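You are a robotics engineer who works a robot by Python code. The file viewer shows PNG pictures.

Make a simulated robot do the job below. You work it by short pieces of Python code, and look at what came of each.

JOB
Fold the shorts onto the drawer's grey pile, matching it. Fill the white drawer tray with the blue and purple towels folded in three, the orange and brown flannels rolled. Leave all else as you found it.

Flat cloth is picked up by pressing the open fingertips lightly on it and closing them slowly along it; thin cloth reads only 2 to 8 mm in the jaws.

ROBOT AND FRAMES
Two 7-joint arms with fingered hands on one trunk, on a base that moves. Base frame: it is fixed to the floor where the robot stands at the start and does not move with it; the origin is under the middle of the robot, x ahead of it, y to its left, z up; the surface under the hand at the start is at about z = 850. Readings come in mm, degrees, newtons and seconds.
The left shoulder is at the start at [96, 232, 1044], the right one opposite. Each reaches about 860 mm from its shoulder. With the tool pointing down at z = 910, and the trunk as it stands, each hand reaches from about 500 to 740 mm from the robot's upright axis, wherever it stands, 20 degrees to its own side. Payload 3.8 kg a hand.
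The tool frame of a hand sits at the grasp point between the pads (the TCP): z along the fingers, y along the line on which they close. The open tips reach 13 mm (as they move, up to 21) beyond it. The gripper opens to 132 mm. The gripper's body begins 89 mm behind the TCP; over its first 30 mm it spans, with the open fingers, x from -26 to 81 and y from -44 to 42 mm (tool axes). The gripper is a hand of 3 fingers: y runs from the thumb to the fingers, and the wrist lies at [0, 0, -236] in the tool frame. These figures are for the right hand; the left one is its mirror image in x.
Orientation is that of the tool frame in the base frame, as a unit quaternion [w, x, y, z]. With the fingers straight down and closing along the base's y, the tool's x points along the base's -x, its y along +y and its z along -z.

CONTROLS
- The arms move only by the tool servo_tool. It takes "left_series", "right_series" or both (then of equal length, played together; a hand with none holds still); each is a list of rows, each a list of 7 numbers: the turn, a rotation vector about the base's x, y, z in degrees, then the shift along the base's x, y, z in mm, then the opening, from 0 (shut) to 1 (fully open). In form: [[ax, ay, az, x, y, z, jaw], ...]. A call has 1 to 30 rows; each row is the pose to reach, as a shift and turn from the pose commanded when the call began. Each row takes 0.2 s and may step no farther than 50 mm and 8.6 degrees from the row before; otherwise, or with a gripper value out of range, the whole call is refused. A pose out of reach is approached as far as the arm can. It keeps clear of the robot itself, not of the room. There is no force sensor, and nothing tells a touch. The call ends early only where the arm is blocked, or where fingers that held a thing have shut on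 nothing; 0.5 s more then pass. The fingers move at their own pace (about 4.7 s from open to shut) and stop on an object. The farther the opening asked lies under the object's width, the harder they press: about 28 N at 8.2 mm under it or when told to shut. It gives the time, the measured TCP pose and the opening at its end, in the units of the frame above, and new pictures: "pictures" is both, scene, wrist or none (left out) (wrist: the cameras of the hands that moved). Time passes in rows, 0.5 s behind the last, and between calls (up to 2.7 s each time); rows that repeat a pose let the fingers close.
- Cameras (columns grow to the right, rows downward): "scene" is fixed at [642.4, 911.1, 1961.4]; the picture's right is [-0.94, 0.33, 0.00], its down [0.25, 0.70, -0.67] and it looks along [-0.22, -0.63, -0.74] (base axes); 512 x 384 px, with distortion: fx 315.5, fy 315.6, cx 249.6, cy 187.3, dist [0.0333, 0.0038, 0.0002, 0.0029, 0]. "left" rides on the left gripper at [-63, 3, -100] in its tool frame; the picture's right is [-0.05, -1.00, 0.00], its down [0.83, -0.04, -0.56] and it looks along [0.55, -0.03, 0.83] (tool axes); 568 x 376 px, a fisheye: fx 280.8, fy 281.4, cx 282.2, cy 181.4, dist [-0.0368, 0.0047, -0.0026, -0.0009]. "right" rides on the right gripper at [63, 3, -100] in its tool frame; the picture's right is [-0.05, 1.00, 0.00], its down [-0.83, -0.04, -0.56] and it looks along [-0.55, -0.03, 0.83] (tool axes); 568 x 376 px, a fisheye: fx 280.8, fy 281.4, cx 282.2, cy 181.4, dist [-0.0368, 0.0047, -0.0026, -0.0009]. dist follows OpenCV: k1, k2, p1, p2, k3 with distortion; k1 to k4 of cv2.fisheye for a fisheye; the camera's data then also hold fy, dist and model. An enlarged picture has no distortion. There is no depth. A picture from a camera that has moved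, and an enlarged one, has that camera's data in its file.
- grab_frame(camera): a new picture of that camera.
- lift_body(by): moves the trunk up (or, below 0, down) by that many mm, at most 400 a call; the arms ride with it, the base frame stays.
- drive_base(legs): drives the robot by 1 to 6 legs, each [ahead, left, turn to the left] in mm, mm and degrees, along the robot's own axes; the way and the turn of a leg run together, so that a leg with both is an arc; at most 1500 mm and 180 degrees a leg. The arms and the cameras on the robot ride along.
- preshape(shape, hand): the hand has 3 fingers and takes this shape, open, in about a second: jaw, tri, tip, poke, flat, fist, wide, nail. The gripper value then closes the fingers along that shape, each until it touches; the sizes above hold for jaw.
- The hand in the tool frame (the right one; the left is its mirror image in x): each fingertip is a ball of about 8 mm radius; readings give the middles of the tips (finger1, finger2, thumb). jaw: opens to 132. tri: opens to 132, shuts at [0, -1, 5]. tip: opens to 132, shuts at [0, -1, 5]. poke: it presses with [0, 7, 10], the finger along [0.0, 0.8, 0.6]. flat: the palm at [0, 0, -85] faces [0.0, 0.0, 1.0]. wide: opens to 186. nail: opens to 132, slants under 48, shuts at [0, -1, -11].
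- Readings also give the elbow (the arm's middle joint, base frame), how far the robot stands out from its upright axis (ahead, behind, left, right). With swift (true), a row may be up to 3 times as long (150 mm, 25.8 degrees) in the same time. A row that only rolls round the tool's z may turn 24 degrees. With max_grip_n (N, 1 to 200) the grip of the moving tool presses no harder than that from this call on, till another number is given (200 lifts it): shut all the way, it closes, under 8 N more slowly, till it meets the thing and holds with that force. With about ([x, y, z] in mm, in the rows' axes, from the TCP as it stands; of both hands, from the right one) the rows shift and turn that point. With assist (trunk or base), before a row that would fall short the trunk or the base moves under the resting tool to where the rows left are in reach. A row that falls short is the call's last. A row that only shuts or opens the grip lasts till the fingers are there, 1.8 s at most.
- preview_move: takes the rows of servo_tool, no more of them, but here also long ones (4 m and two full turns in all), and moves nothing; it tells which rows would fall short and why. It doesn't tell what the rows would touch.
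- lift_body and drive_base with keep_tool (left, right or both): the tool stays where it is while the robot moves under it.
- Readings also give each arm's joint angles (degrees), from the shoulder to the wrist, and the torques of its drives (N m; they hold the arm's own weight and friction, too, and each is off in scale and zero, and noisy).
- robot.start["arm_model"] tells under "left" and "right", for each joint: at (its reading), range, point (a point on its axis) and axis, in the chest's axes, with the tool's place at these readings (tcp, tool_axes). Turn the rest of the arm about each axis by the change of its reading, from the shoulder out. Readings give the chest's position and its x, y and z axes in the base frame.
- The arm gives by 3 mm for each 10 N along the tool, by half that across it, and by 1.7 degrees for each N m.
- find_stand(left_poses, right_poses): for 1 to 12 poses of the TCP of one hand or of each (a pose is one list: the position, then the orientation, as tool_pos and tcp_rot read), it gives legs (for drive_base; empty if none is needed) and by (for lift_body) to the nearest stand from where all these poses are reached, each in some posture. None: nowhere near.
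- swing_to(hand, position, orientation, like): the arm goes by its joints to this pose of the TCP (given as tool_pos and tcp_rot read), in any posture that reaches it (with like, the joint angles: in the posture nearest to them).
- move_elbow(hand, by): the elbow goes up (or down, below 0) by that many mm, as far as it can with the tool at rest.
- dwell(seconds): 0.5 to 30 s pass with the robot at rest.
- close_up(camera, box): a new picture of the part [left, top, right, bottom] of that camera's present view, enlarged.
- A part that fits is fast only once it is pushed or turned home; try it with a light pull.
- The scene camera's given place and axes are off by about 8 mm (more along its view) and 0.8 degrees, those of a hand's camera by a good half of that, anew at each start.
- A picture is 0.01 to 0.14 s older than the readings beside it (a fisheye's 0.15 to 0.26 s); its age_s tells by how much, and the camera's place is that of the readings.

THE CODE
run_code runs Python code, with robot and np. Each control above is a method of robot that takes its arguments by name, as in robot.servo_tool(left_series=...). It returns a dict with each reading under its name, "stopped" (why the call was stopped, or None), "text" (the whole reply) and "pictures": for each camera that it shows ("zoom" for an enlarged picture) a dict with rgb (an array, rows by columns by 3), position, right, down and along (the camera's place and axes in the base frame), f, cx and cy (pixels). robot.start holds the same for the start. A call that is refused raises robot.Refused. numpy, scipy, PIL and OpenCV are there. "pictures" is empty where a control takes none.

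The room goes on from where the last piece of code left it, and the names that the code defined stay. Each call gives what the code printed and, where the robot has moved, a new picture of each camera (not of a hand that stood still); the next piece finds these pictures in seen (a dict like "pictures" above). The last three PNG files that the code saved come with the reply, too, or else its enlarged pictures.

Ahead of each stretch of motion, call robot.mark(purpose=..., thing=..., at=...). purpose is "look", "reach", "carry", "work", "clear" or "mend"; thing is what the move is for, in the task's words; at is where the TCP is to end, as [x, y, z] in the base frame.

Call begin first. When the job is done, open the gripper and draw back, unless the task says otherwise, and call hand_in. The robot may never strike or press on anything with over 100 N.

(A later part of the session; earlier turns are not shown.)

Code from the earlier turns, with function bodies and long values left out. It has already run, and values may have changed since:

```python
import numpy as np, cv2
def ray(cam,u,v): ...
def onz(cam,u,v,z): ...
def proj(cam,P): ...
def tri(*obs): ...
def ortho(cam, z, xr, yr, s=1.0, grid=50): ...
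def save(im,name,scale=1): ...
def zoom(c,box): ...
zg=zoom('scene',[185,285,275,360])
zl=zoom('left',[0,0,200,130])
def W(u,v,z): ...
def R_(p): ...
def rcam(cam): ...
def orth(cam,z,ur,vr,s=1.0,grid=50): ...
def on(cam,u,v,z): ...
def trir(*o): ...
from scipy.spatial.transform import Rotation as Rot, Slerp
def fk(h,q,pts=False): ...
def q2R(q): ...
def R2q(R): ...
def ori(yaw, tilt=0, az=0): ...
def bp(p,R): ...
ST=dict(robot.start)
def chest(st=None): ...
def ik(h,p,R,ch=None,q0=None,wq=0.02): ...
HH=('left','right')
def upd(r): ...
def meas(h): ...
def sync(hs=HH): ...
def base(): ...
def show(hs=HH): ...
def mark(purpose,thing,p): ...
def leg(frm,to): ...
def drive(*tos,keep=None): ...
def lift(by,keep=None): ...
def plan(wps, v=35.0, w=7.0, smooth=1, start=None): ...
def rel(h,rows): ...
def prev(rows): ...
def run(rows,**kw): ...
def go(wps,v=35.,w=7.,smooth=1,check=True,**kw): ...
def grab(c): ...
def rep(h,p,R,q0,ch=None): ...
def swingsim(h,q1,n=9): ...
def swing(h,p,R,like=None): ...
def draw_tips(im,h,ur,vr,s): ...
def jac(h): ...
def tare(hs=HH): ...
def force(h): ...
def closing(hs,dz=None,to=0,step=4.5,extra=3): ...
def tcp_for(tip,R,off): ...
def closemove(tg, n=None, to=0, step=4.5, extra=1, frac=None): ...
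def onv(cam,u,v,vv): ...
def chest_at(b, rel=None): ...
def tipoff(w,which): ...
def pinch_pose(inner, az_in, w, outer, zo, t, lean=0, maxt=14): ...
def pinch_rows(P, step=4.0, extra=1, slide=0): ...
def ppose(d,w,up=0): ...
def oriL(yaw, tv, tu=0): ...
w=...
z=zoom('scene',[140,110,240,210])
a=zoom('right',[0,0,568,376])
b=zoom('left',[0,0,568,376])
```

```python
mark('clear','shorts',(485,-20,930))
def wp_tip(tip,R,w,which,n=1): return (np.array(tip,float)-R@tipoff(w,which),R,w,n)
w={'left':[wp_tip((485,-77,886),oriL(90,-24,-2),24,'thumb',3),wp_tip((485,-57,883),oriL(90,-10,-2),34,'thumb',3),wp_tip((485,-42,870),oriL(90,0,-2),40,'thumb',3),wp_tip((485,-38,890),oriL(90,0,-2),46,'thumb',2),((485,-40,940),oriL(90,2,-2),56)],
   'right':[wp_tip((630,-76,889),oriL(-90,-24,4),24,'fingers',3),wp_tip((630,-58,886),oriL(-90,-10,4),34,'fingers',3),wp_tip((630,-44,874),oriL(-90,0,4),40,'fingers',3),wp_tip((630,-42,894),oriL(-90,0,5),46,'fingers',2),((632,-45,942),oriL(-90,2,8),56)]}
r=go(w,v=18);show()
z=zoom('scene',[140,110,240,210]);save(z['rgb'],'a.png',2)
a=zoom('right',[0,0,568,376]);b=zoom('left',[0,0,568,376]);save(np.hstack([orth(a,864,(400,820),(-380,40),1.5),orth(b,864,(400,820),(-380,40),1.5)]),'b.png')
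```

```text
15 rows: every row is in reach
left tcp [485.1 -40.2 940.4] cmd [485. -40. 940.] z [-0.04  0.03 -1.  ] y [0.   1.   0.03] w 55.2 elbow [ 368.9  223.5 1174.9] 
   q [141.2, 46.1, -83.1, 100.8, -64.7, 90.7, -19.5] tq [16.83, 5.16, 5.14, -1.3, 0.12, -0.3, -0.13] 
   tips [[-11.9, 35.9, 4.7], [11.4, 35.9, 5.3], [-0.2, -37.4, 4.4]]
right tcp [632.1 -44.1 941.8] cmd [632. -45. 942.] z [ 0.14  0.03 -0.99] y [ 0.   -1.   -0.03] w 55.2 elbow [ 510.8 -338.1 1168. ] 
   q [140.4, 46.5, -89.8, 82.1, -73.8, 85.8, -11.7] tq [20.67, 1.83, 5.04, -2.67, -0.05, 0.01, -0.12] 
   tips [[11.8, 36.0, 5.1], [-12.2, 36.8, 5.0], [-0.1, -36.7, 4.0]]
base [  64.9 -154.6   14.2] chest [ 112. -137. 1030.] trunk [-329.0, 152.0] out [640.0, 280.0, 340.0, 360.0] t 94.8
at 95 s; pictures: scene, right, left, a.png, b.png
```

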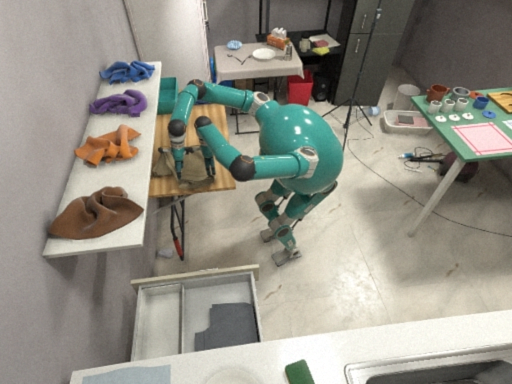

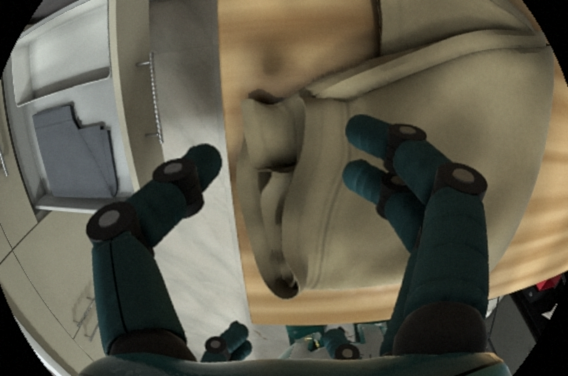

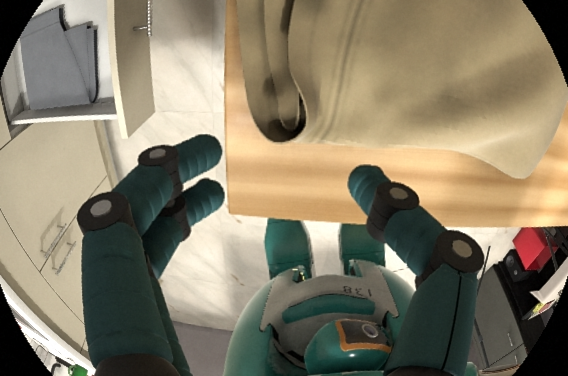

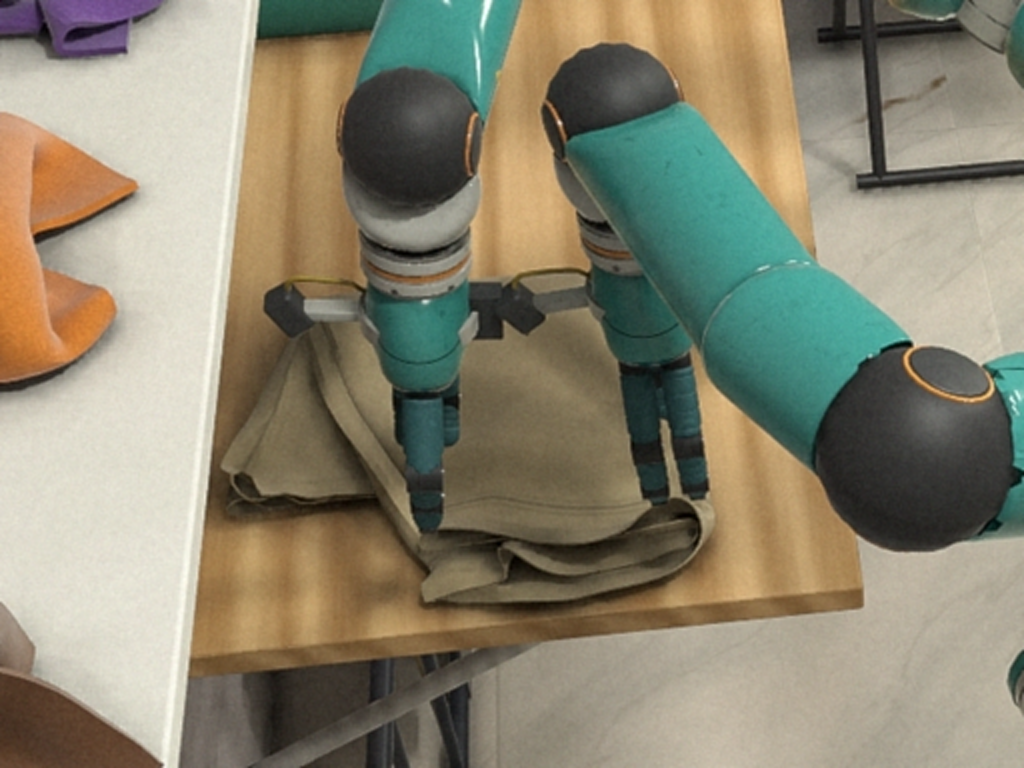

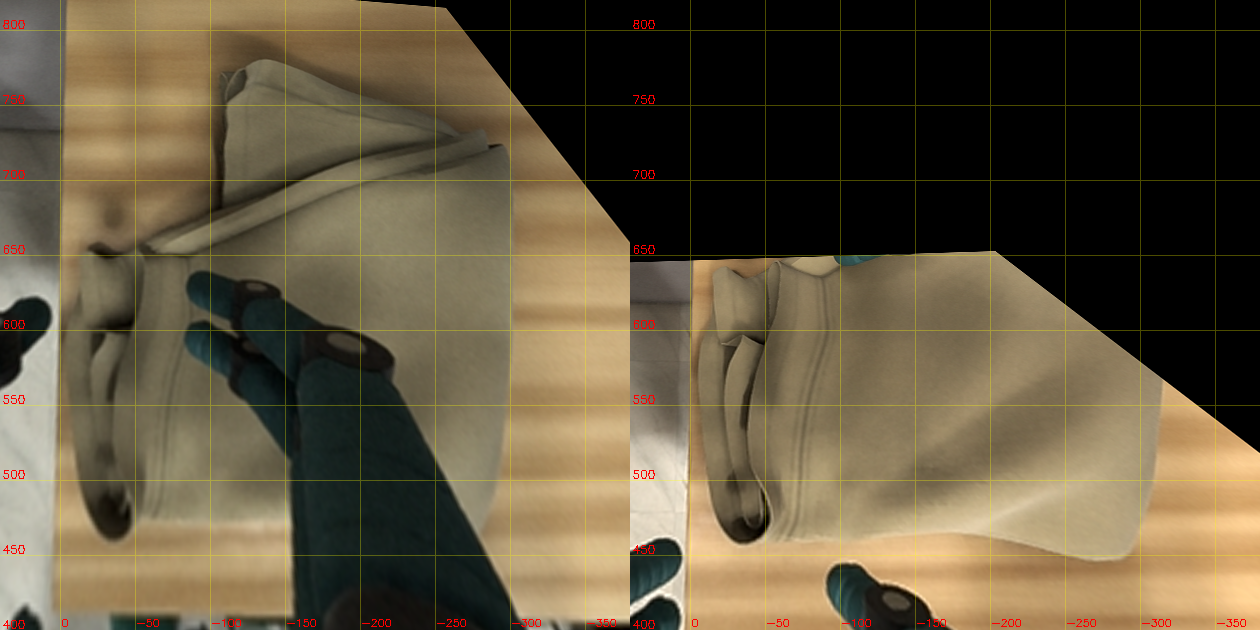

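```python
P={'left':dict(inner=(497,-250),az_in=90,outer='thumb',zo=857,t=10,lean=0,slide=0.1,maxt=16,wend=16),'right':dict(inner=(688,-248),az_in=90,outer='fingers',zo=859.5,t=10,lean=12,slide=0.1,maxt=16,wend=16)}
mark('reach','shorts',ppose(P['left'],52)[0])
r=go({h:[ppose(P[h],52,50)] for h in HH},v=30);show()
a=zoom('right',[0,0,568,376]);b=zoom('left',[0,0,568,376])
ur=(420,800);vr=(-400,-150)
save(np.hstack([draw_tips(orth(b,862,ur,vr,2,20),'left',ur,vr,2),draw_tips(orth(a,862,ur,vr,2,20),'right',ur,vr,2)]),'b.png')
z=zoom('scene',[140,110,240,210]);save(z['rgb'],'a.png',2)
```

```text
9 rows: every row is in reach
left tcp [ 497.6 -284.7  916.1] cmd [ 497.  -284.3  916. ] z [-0.    0.14 -0.99] y [-0.    0.99  0.14] w 51.8 elbow [ 370.5  -48.2 1143.9] 
   q [149.7, -3.0, -84.7, 50.3, -65.3, 96.2, -20.2] tq [17.43, 10.59, 3.83, -2.06, -0.04, -0.15, -0.08] 
   tips [[-12.2, 33.9, 5.7], [12.2, 34.2, 4.9], [0.4, -35.5, 4.2]]
right tcp [ 687.8 -282.9  921.4] cmd [ 688.2 -283.2  921.5] z [ 0.21  0.14 -0.97] y [ 0.03 -0.99 -0.14] w 52.0 elbow [ 450.5 -547.7 1140.3] 
   q [133.3, 85.9, -91.6, 100.7, -77.1, 76.8, -34.0] tq [15.49, 0.09, 5.21, -1.82, -0.11, -0.34, -0.04] 
   tips [[12.7, 33.9, 5.1], [-12.0, 33.5, 4.1], [0.5, -34.8, 3.6]]
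base [  64.9 -154.6   14.1] chest [ 112. -137. 1029.] trunk [-329.0, 152.0] out [630.0, 280.0, 310.0, 560.0] t 97.7
at 98 s; pictures: scene, right, left, b.png, a.png
```

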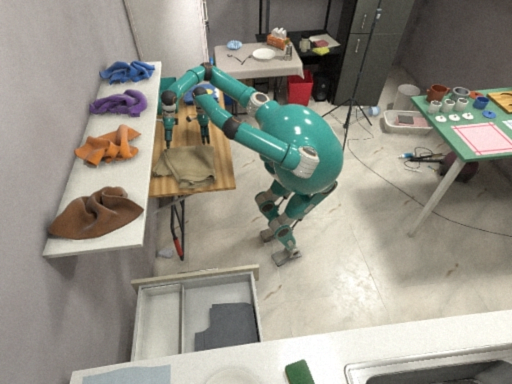

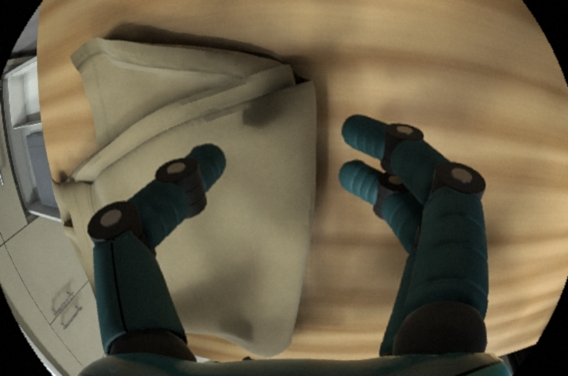

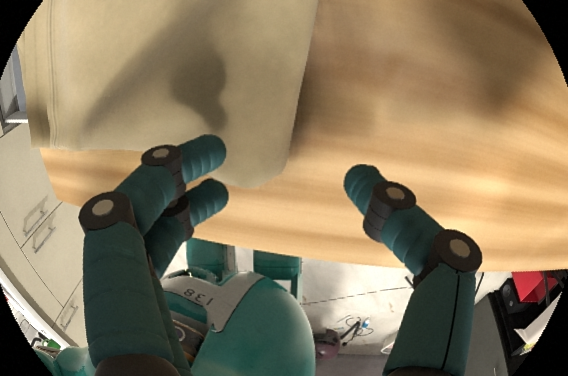

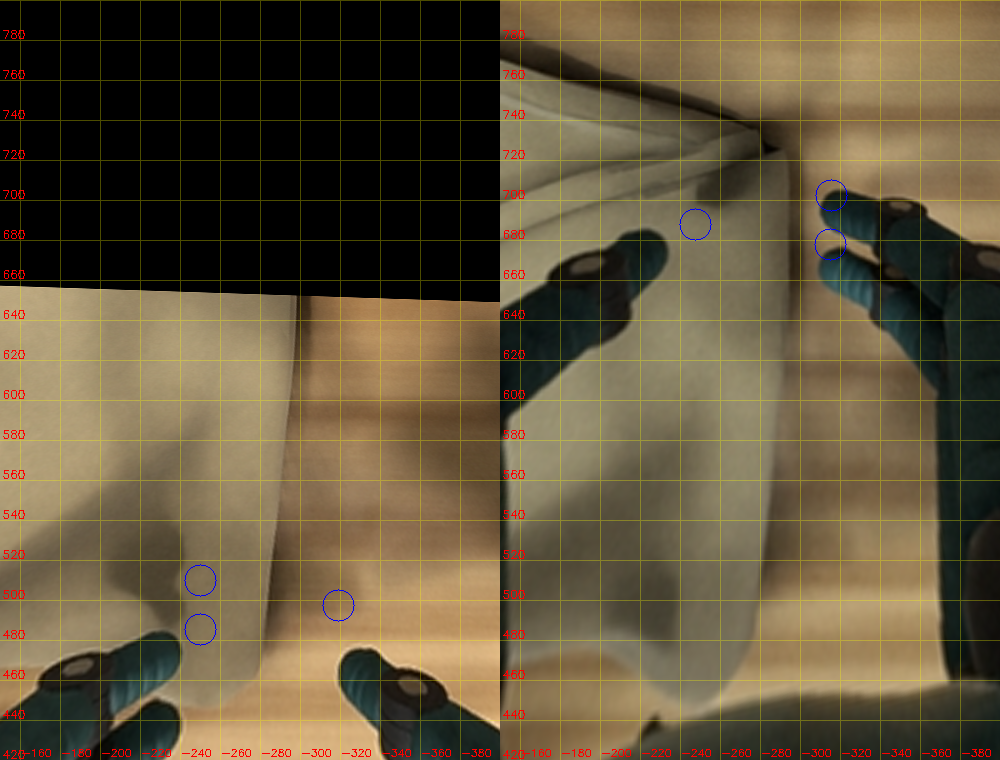

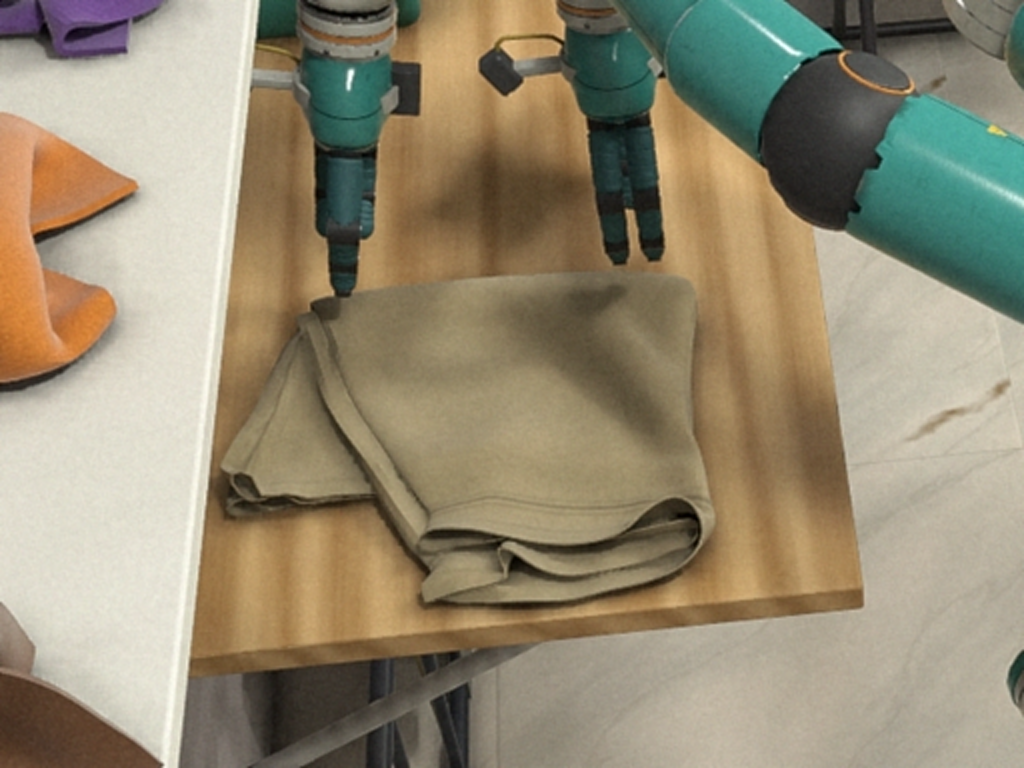

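```python
P['left']['inner']=(500,-234);P['right']['inner']=(686,-242)
r=go({h:[ppose(P[h],54,20),ppose(P[h],54)+(3,)] for h in HH},v=15);show()
```

```text
6 rows: every row is in reach
left tcp [ 501.  -269.5  867.7] cmd [ 500.  -269.3  866. ] z [-0.    0.14 -0.99] y [-0.    0.99  0.14] w 53.5 elbow [ 387.   -28.5 1125.1] 
   q [144.8, -0.5, -87.6, 58.0, -68.1, 91.0, -17.1] tq [14.77, 8.76, 3.48, -0.92, 0.1, -0.26, 0.0] 
   tips [[-12.7, 34.5, 5.3], [11.5, 35.5, 4.5], [0.7, -36.0, 4.1]]
right tcp [ 686.6 -277.8  872.7] cmd [ 686.2 -278.2  871.5] z [ 0.21  0.14 -0.97] y [ 0.03 -0.99 -0.14] w 53.5 elbow [ 456.4 -547.8 1125. ] 
   q [128.0, 85.2, -92.7, 103.5, -81.0, 70.8, -31.5] tq [13.5, 0.47, 4.77, -0.88, 0.02, -0.4, 0.01] 
   tips [[12.0, 34.5, 4.2], [-12.0, 33.5, 4.1], [-0.1, -36.0, 4.0]]
base [  65.  -154.7   14.1] chest [ 112. -137. 1029.] trunk [-329.0, 152.0] out [630.0, 280.0, 320.0, 560.0] t 99.2
at 99 s; pictures: scene, right, left
```

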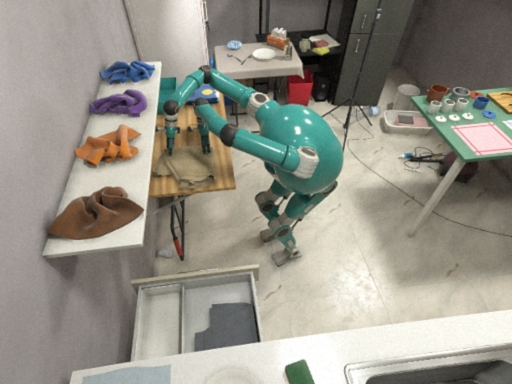

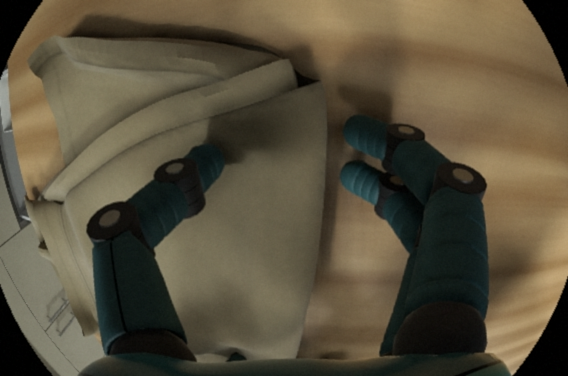

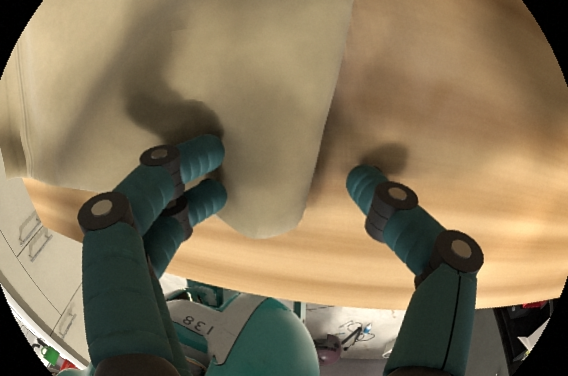

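```python
r=run(pinch_rows(P));show()
a=zoom('left',[184,90,384,290]);b=zoom('right',[184,60,384,260]);save(np.hstack([a['rgb'],b['rgb']]),'a.png',1.2)
z=zoom('scene',[150,130,225,200]);save(z['rgb'],'b.png',1.5)
L=[bp((405,688,520),oriL(0,18,-15)),bp((600,670,790),oriL(0,18,10))];Rr=[bp((405,500,520),oriL(180,18,-15)),bp((600,482,790),oriL(180,18,10))]
print(robot.find_stand(left_poses=L,right_poses=Rr)['text'])
```

```text
left tcp [ 500.4 -255.1  868. ] cmd [ 500.  -254.5  865.5] z [-0.    0.28 -0.96] y [-0.    0.96  0.28] w 13.8 elbow [ 377.   -49.7 1122. ] 
   q [146.2, -4.5, -90.0, 52.4, -68.1, 97.5, -19.6] tq [13.93, 7.85, 2.96, -1.47, 0.09, -0.38, -0.05] 
   tips [[-12.1, 12.5, 3.7], [11.6, 9.6, 2.7], [-0.1, -9.8, 0.4]]
right tcp [ 685.4 -263.2  871.9] cmd [ 686.2 -263.2  870.8] z [ 0.2   0.27 -0.94] y [ 0.06 -0.96 -0.27] w 10.0 elbow [ 449.6 -558.2 1119. ] 
   q [125.0, 87.4, -90.7, 104.0, -77.0, 64.0, -35.1] tq [14.55, 0.87, 5.47, -1.26, 0.08, -0.77, -0.04] 
   tips [[11.9, 11.2, 3.4], [-12.1, 12.8, 5.3], [0.0, -8.7, 1.6]]
base [  64.9 -154.6   14.1] chest [ 112. -137. 1029.] trunk [-329.0, 152.0] out [630.0, 280.0, 320.0, 570.0] t 103.0
legs: [[150.0, 375.0, 0.0]]
by: -100.0
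at 103 s; pictures: scene, right, left, a.png, b.png
```

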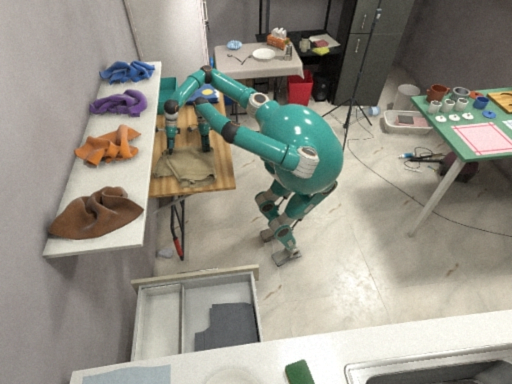

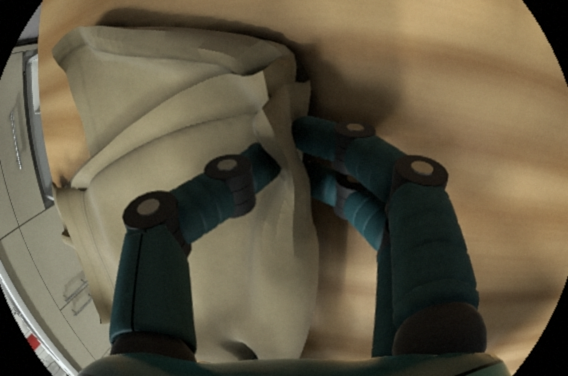

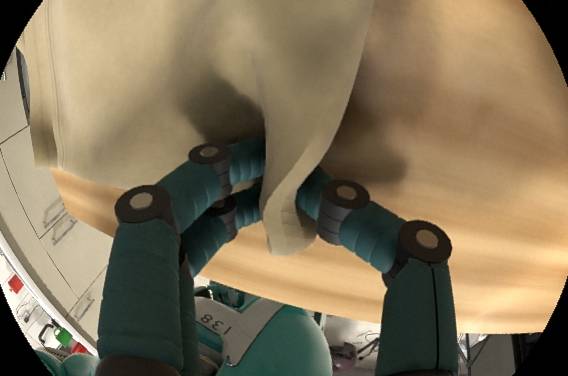

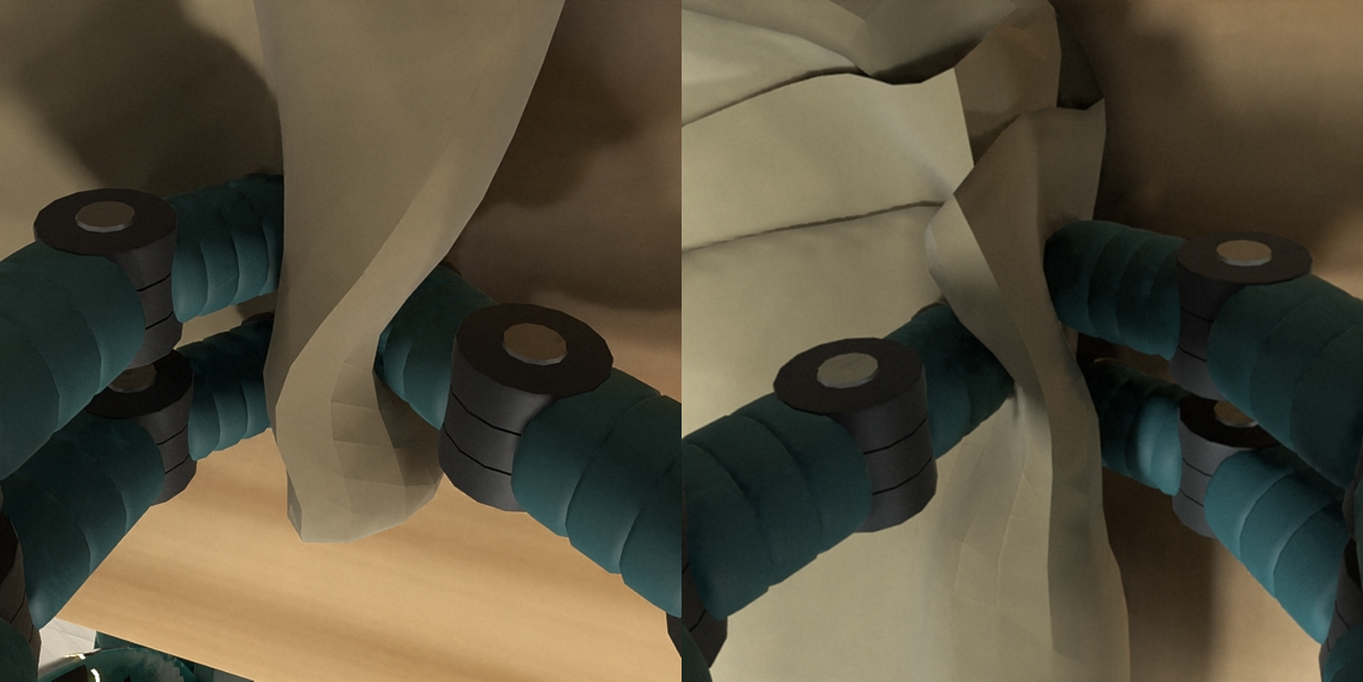

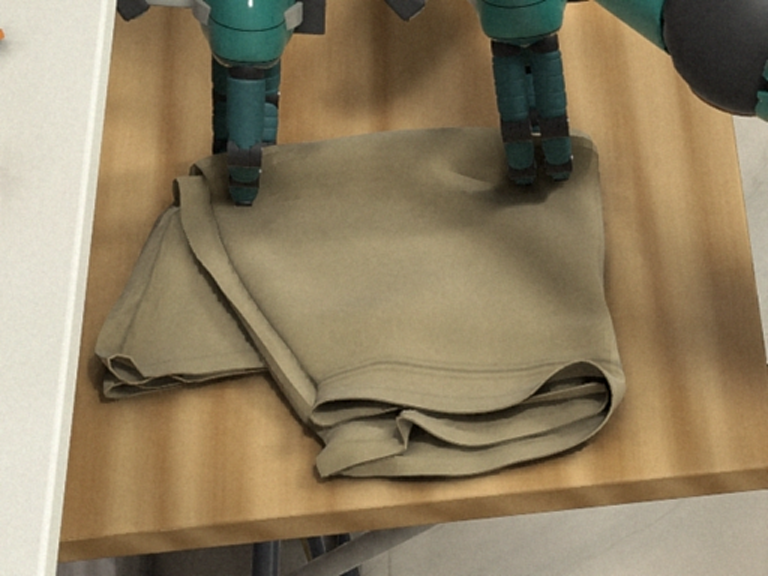

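```python
def Rz(a): return Rot.from_euler('z',a,degrees=True).as_matrix()
def pair(c,rot,tv,tuL=0,tuR=0,half=93,dz=0,yl=90,yr=-90):
    d=Rz(rot)@np.array([half,0,0.]);c=np.array(c,float)
    return (c-d,Rz(rot)@oriL(yl,tv,tuL),None),(c+d+[0,0,dz],Rz(rot)@oriL(yr,tv,tuR),None)
mark('carry','shorts',(405,688,520))
ws=[pair((565,-238,925),0,16,0,12,dz=3),pair((505,-195,1000),-8,12,-3,8,dz=3),pair((490,-140,1075),-38,12,0,3,dz=2),pair((520,-70,1125),-76,18,0,0)]
w={'left':[a for a,b in ws],'right':[b for a,b in ws]}
r=go(w,v=25,w=6);show()
z=zoom('scene',[140,110,260,230]);save(z['rgb'],'a.png',2)
```

```text
21 rows: every row is in reach
left tcp [ 497.7   20.6 1124.8] cmd [ 497.5   20.2 1125. ] z [ 0.3   0.08 -0.95] y [0.92 0.23 0.31] w 13.0 elbow [ 314.5  252.8 1230.9] 
   q [152.1, 55.5, -68.3, 96.6, -70.7, 107.3, -101.3] tq [16.35, 2.45, 4.7, -2.14, -0.28, -0.23, -0.08] 
   tips [[-11.7, 11.1, 4.4], [11.6, 9.6, 2.7], [-0.1, -9.8, 0.4]]
right tcp [ 542.  -159.7 1124.4] cmd [ 542.5 -160.2 1125. ] z [ 0.3   0.08 -0.95] y [-0.92 -0.23 -0.31] w 7.0 elbow [ 442.4 -456.9 1245.1] 
   q [160.3, 68.3, -81.5, 102.4, -65.0, 100.9, 70.4] tq [14.35, -0.45, 4.36, -3.76, -0.35, -0.23, 0.02] 
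   tips [[12.4, 11.0, 4.9], [-12.1, 11.9, 4.7], [-0.9, -8.7, 2.3]]
base [  64.9 -154.6   14.1] chest [ 112. -137. 1029.] trunk [-329.0, 152.0] out [500.0, 280.0, 400.0, 450.0] t 107.7
at 108 s; pictures: scene, right, left, a.png
```

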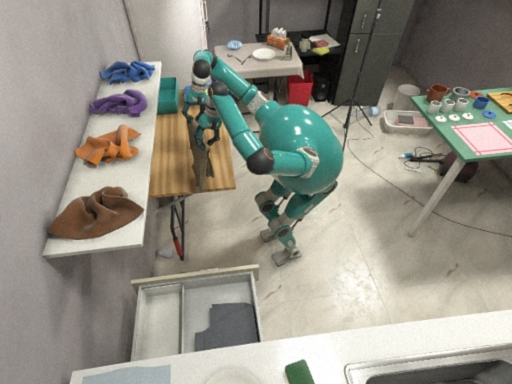

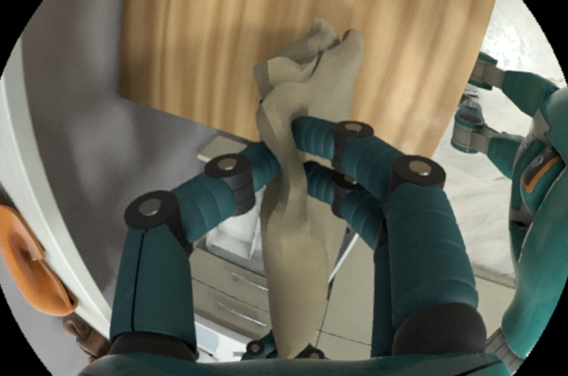

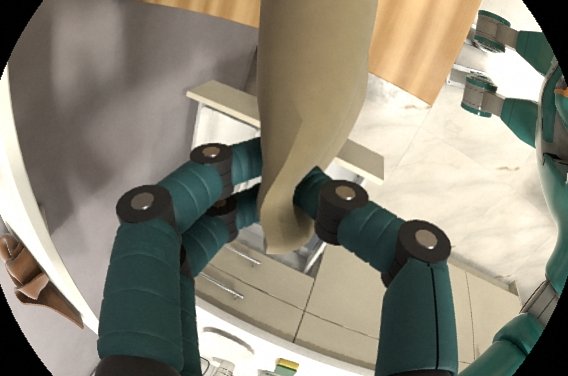

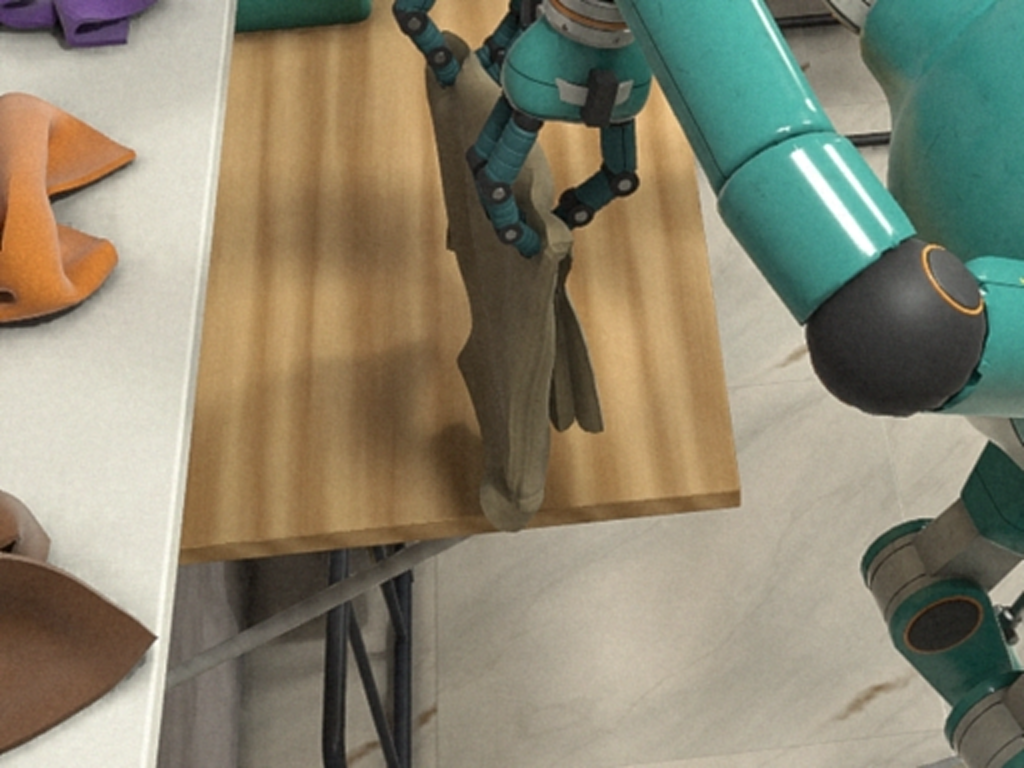

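```python
for b in [(70,210,24)]:
    ch=chest_at(b);ql=ST['left_joint angles'];qr=ST['right_joint angles']
    for c,tu,tv in [((590,575,900),15,10),((600,590,775),10,18),((500,592,640),0,18),((405,594,525),-15,18)]:
        ql=rep('left',np.array(c)+[0,93,0],oriL(0,tv,tu),ql,ch);qr=rep('right',np.array(c)-[0,93,0],oriL(180,tv,tu),qr,ch)
```

```text
left [590 668 900] [ 126.   63.  -83.   84.  -92.   82. -153.] 0.0 elbow [ 247.  724. 1111.] wrist [ 530.  627. 1125.]
right [590 482 900] [139.  40. -92.  86. -85.  75.  99.] 0.0 elbow [ 537.  143. 1152.] wrist [ 530.  441. 1125.]
left [600 683 775] [ 118.   54.  -90.   78. -102.   77. -149.] 0.0 elbow [ 284.  704. 1058.] wrist [561. 610. 996.]
right [600 497 775] [125.  39. -95.  86. -93.  57.  99.] 0.0 elbow [ 559.  135. 1075.] wrist [561. 424. 996.]
left [500 685 640] [ 106.   57.  -96.   87. -107.   73. -142.] 0.0 elbow [ 260.  724. 1003.] wrist [500. 612. 865.]
right [500 499 640] [ 113.   31.  -98.   88. -101.   48.  111.] 0.0 elbow [550. 159. 991.] wrist [500. 426. 865.]
left [405 687 525] [  95.   50. -102.   80. -106.   72. -146.] 0.0 elbow [258. 710. 937.] wrist [463. 614. 742.]
right [405 501 525] [ 97.  21. -97.  75. -95.  41. 101.] 0.0 elbow [512. 174. 891.] wrist [463. 428. 742.]
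at 108 s; pictures: none, as the robot has not moved
```

```python
drive((72,150,26))
def pair2(c,tu,tv,half=93,rot=0):
    c=np.array(c,float);d=Rz(rot)@np.array([0,half,0.])
    return (c+d,Rz(rot)@oriL(0,tv,tu),None),(c-d,Rz(rot)@oriL(180,tv,tu),None)
ws=[pair2((560,470,990),18,10,rot=12),pair2((600,560,830),14,15)]
r=go({'left':[a for a,b in ws],'right':[b for a,b in ws]},v=25,w=6);show()
z=zoom('scene',[120,230,290,375]);save(z['rgb'],'a.png',2)
```

```text
17 rows: every row is in reach
left tcp [599.9 652.6 829.9] cmd [600. 653. 830.] z [ 0.23  0.26 -0.94] y [ 0.97 -0.    0.24] w 13.0 elbow [ 254.   659.6 1070. ] 
   q [118.4, 57.7, -82.7, 76.7, -100.9, 78.1, -156.7] tq [21.07, 6.91, 5.86, -0.1, -0.51, -0.43, -0.01] 
   tips [[-11.7, 11.1, 4.4], [11.6, 9.6, 2.7], [-0.5, -8.6, 0.5]]
right tcp [600.3 466.4 829.5] cmd [600. 467. 830.] z [ 0.23  0.26 -0.94] y [-0.97  0.   -0.24] w 6.2 elbow [ 549.7  113.1 1110.1] 
   q [132.0, 36.5, -94.8, 81.9, -90.1, 64.3, 100.2] tq [21.91, 3.57, 5.45, -1.77, -0.45, -0.44, 0.07] 
   tips [[12.1, 9.7, 3.4], [-12.0, 12.4, 6.2], [-0.1, -7.8, 3.0]]
base [ 71.9 150.8  25.9] chest [ 116.  175. 1029.] trunk [-329.0, 153.0] out [740.0, 280.0, 450.0, 310.0] t 117.4
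at 117 s; pictures: scene, right, left, a.png
```

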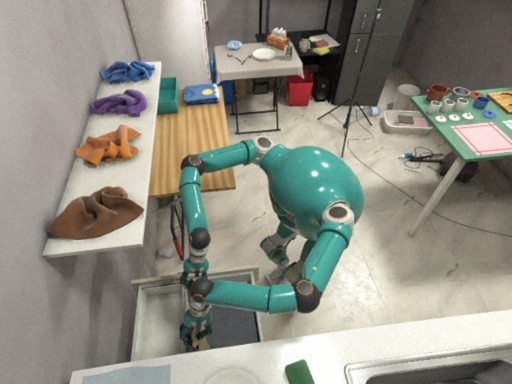

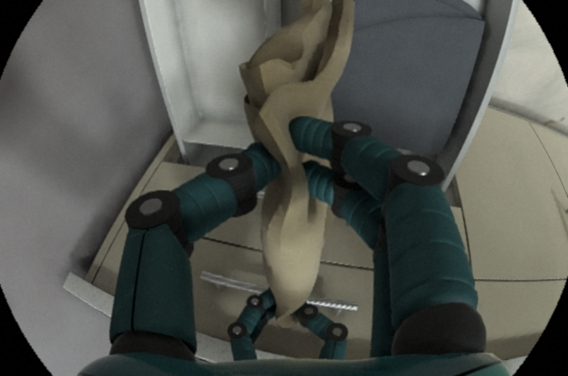

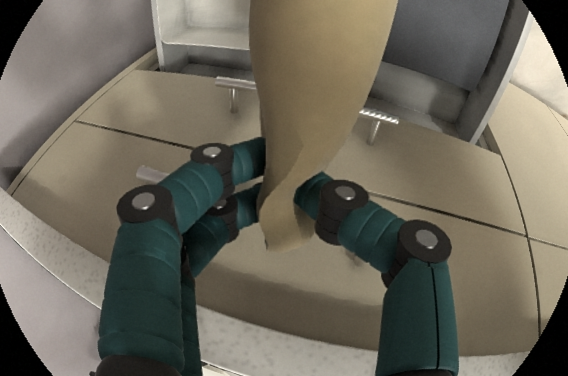

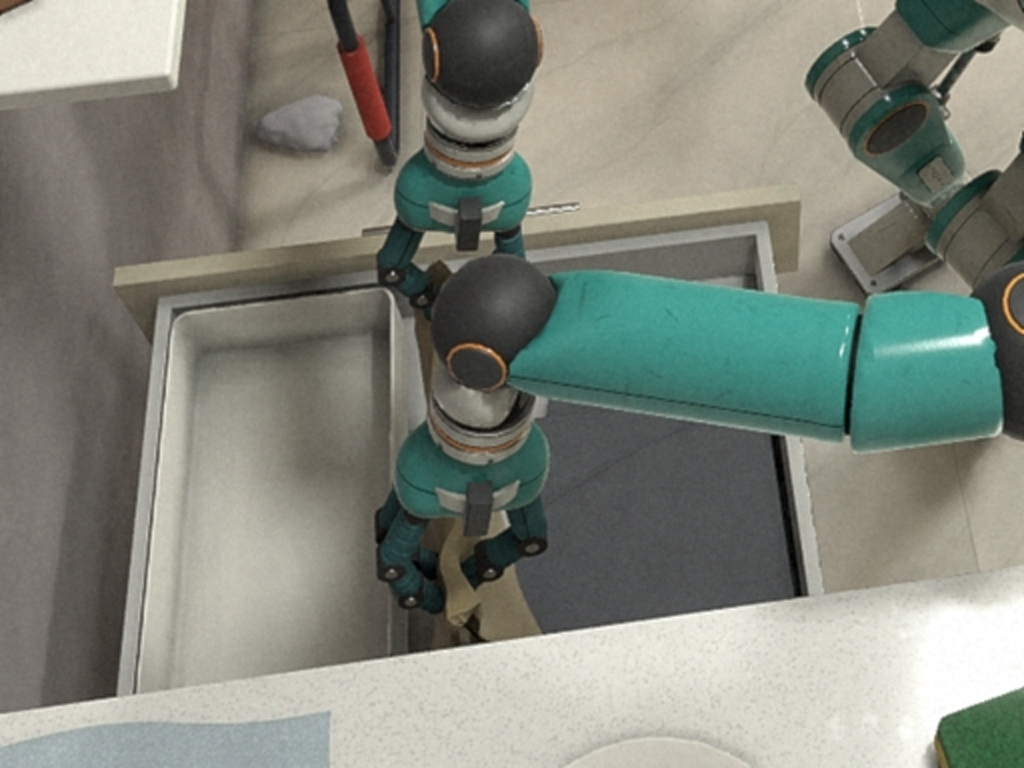

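```python
Rn,Ln=seen['right'],seen['left']
a=zoom('right',[300,0,540,220]);b=zoom('left',[340,0,540,160])
save(np.hstack([a['rgb'],b['rgb']]),'a.png',1.2)
aw=zoom('right',[0,0,568,376])
save(np.hstack([orth(aw,492,(300,720),(330,800),1.3),orth(b,492,(300,720),(330,800),1.3)]),'b.png')
print(trir((Rn,485,18),(zg,371,101)),trir((Ln,480,91),(zl,318/1.5,597/1.5)))
```

```text
(array([364.5, 439. , 482.6]), array([2.6, 2.6])) (array([372.2, 702.7, 523.9]), array([7., 7.]))
at 121 s; pictures: a.png, b.png
```

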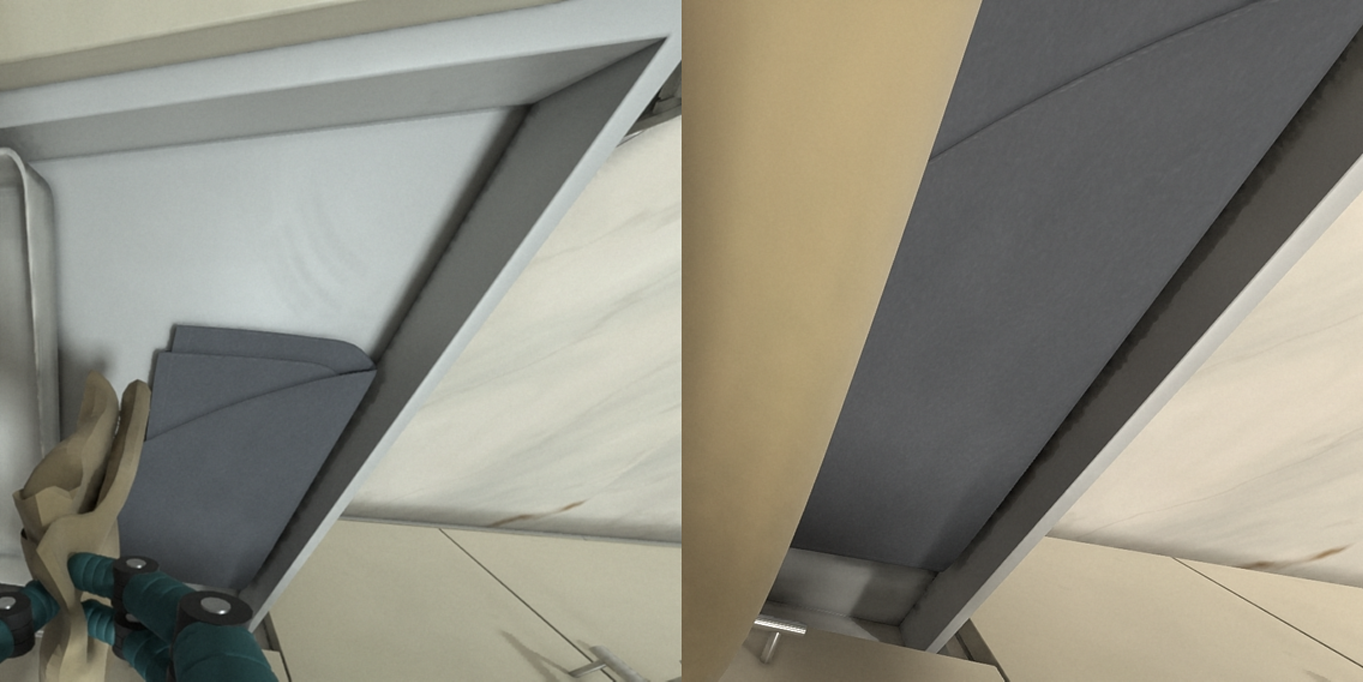

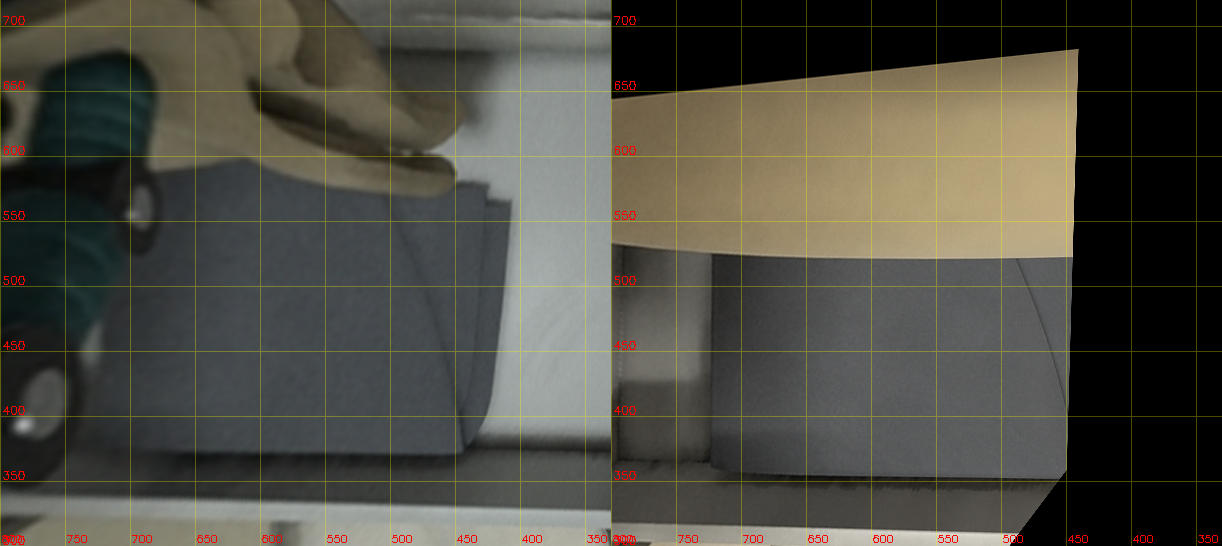

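```python
VC=584
path=[((640,VC,775),12,17),((628,VC,742),14,17),((585,VC,695),18,18),((535,VC,655),24,18),((478,VC,615),30,20),((427,VC,577),35,20)]
ql=ST['left_joint angles'];qr=ST['right_joint angles']
for c,tu,tv in path:
    a,b=pair2(c,tu,tv);ql=rep('left',a[0],a[1],ql);qr=rep('right',b[0],b[1],qr)
mark('carry','shorts',(427,VC+93,577))
ws=[pair2(*x) for x in path[:4]]
r=go({'left':[a for a,b in ws],'right':[b for a,b in ws]},v=16,w=6);show()
z=zoom('scene',[160,270,280,365]);save(z['rgb'],'a.png',2)
a=zoom('right',[0,0,568,376]);save(a['rgb'],'b.png',1.5)
```

```text
left [640. 677. 775.] [ 115.   47.  -85.   56. -102.   73. -165.] 0.0 elbow [ 297.  623. 1035.] wrist [593. 608. 996.]
right [640. 491. 775.] [125.  31. -94.  67. -89.  59.  90.] 0.0 elbow [ 548.  134. 1062.] wrist [593. 422. 996.]
left [628. 677. 742.] [ 111.   49.  -85.   63. -105.   69. -160.] 0.0 elbow [ 282.  638. 1021.] wrist [573. 608. 961.]
right [628. 491. 742.] [123.  30. -97.  70. -95.  55.  96.] 0.0 elbow [ 547.  137. 1049.] wrist [573. 422. 961.]
left [585. 677. 695.] [ 105.   57.  -87.   79. -115.   63. -147.] 0.0 elbow [ 241.  672. 1005.] wrist [516. 604. 909.]
right [585. 491. 695.] [ 121.   27. -101.   79. -109.   53.  113.] 0.0 elbow [ 543.  146. 1030.] wrist [516. 418. 909.]
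left [535. 677. 655.] [  97.   65.  -87.   94. -130.   57. -133.] 0.0 elbow [190. 699. 988.] wrist [444. 604. 860.]
right [535. 491. 655.] [ 118.   21. -104.   84. -124.   58.  129.] 0.0 elbow [ 526.  170. 1005.] wrist [444. 418. 860.]
left [478. 677. 615.] [  86.   71.  -86.  105. -150.   54. -117.] 0.0 elbow [141. 713. 964.] wrist [367. 596. 807.]
right [478. 491. 615.] [ 114.   13. -108.   87. -138.   66.  142.] 0.0 elbow [499. 196. 969.] wrist [367. 410. 807.]
left [427. 677. 577.] [  45.   64.  -42.  108. -162.   57. -136.] 6.5 elbow [ 32. 688. 856.] wrist [303. 603. 764.]
right [427. 491. 577.] [ 110.    3. -112.   82. -143.   73.  149.] 0.0 elbow [457. 223. 931.] wrist [300. 410. 759.]
17 rows: every row is in reach
left tcp [534.8 676.7 654.9] cmd [535. 677. 655.] z [ 0.39  0.31 -0.87] y [0.91 0.   0.41] w 13.0 elbow [193.8 698.1 995.9] 
   q [99.5, 65.4, -90.5, 93.9, -128.7, 55.2, -131.7] tq [18.01, 8.02, 5.35, 0.25, -0.39, -0.36, -0.14] 
   tips [[-11.7, 11.1, 4.4], [11.6, 9.6, 2.7], [0.7, -8.1, 0.1]]
right tcp [534.5 491.  655. ] cmd [535. 491. 655.] z [ 0.39  0.31 -0.87] y [-0.91 -0.   -0.41] w 6.0 elbow [ 522.6  175.1 1014.9] 
   q [120.2, 20.5, -106.8, 84.1, -122.6, 56.5, 130.4] tq [21.13, 2.24, 4.27, -0.93, -0.48, 0.04, -0.04] 
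   tips [[12.1, 10.7, 5.0], [-12.0, 12.4, 6.2], [-1.0, -9.2, 2.6]]
base [ 71.8 150.7  25.9] chest [ 116.  175. 1028.] trunk [-329.0, 153.0] out [680.0, 280.0, 510.0, 300.0] t 124.6
at 125 s; pictures: scene, right, left, a.png, b.png
```

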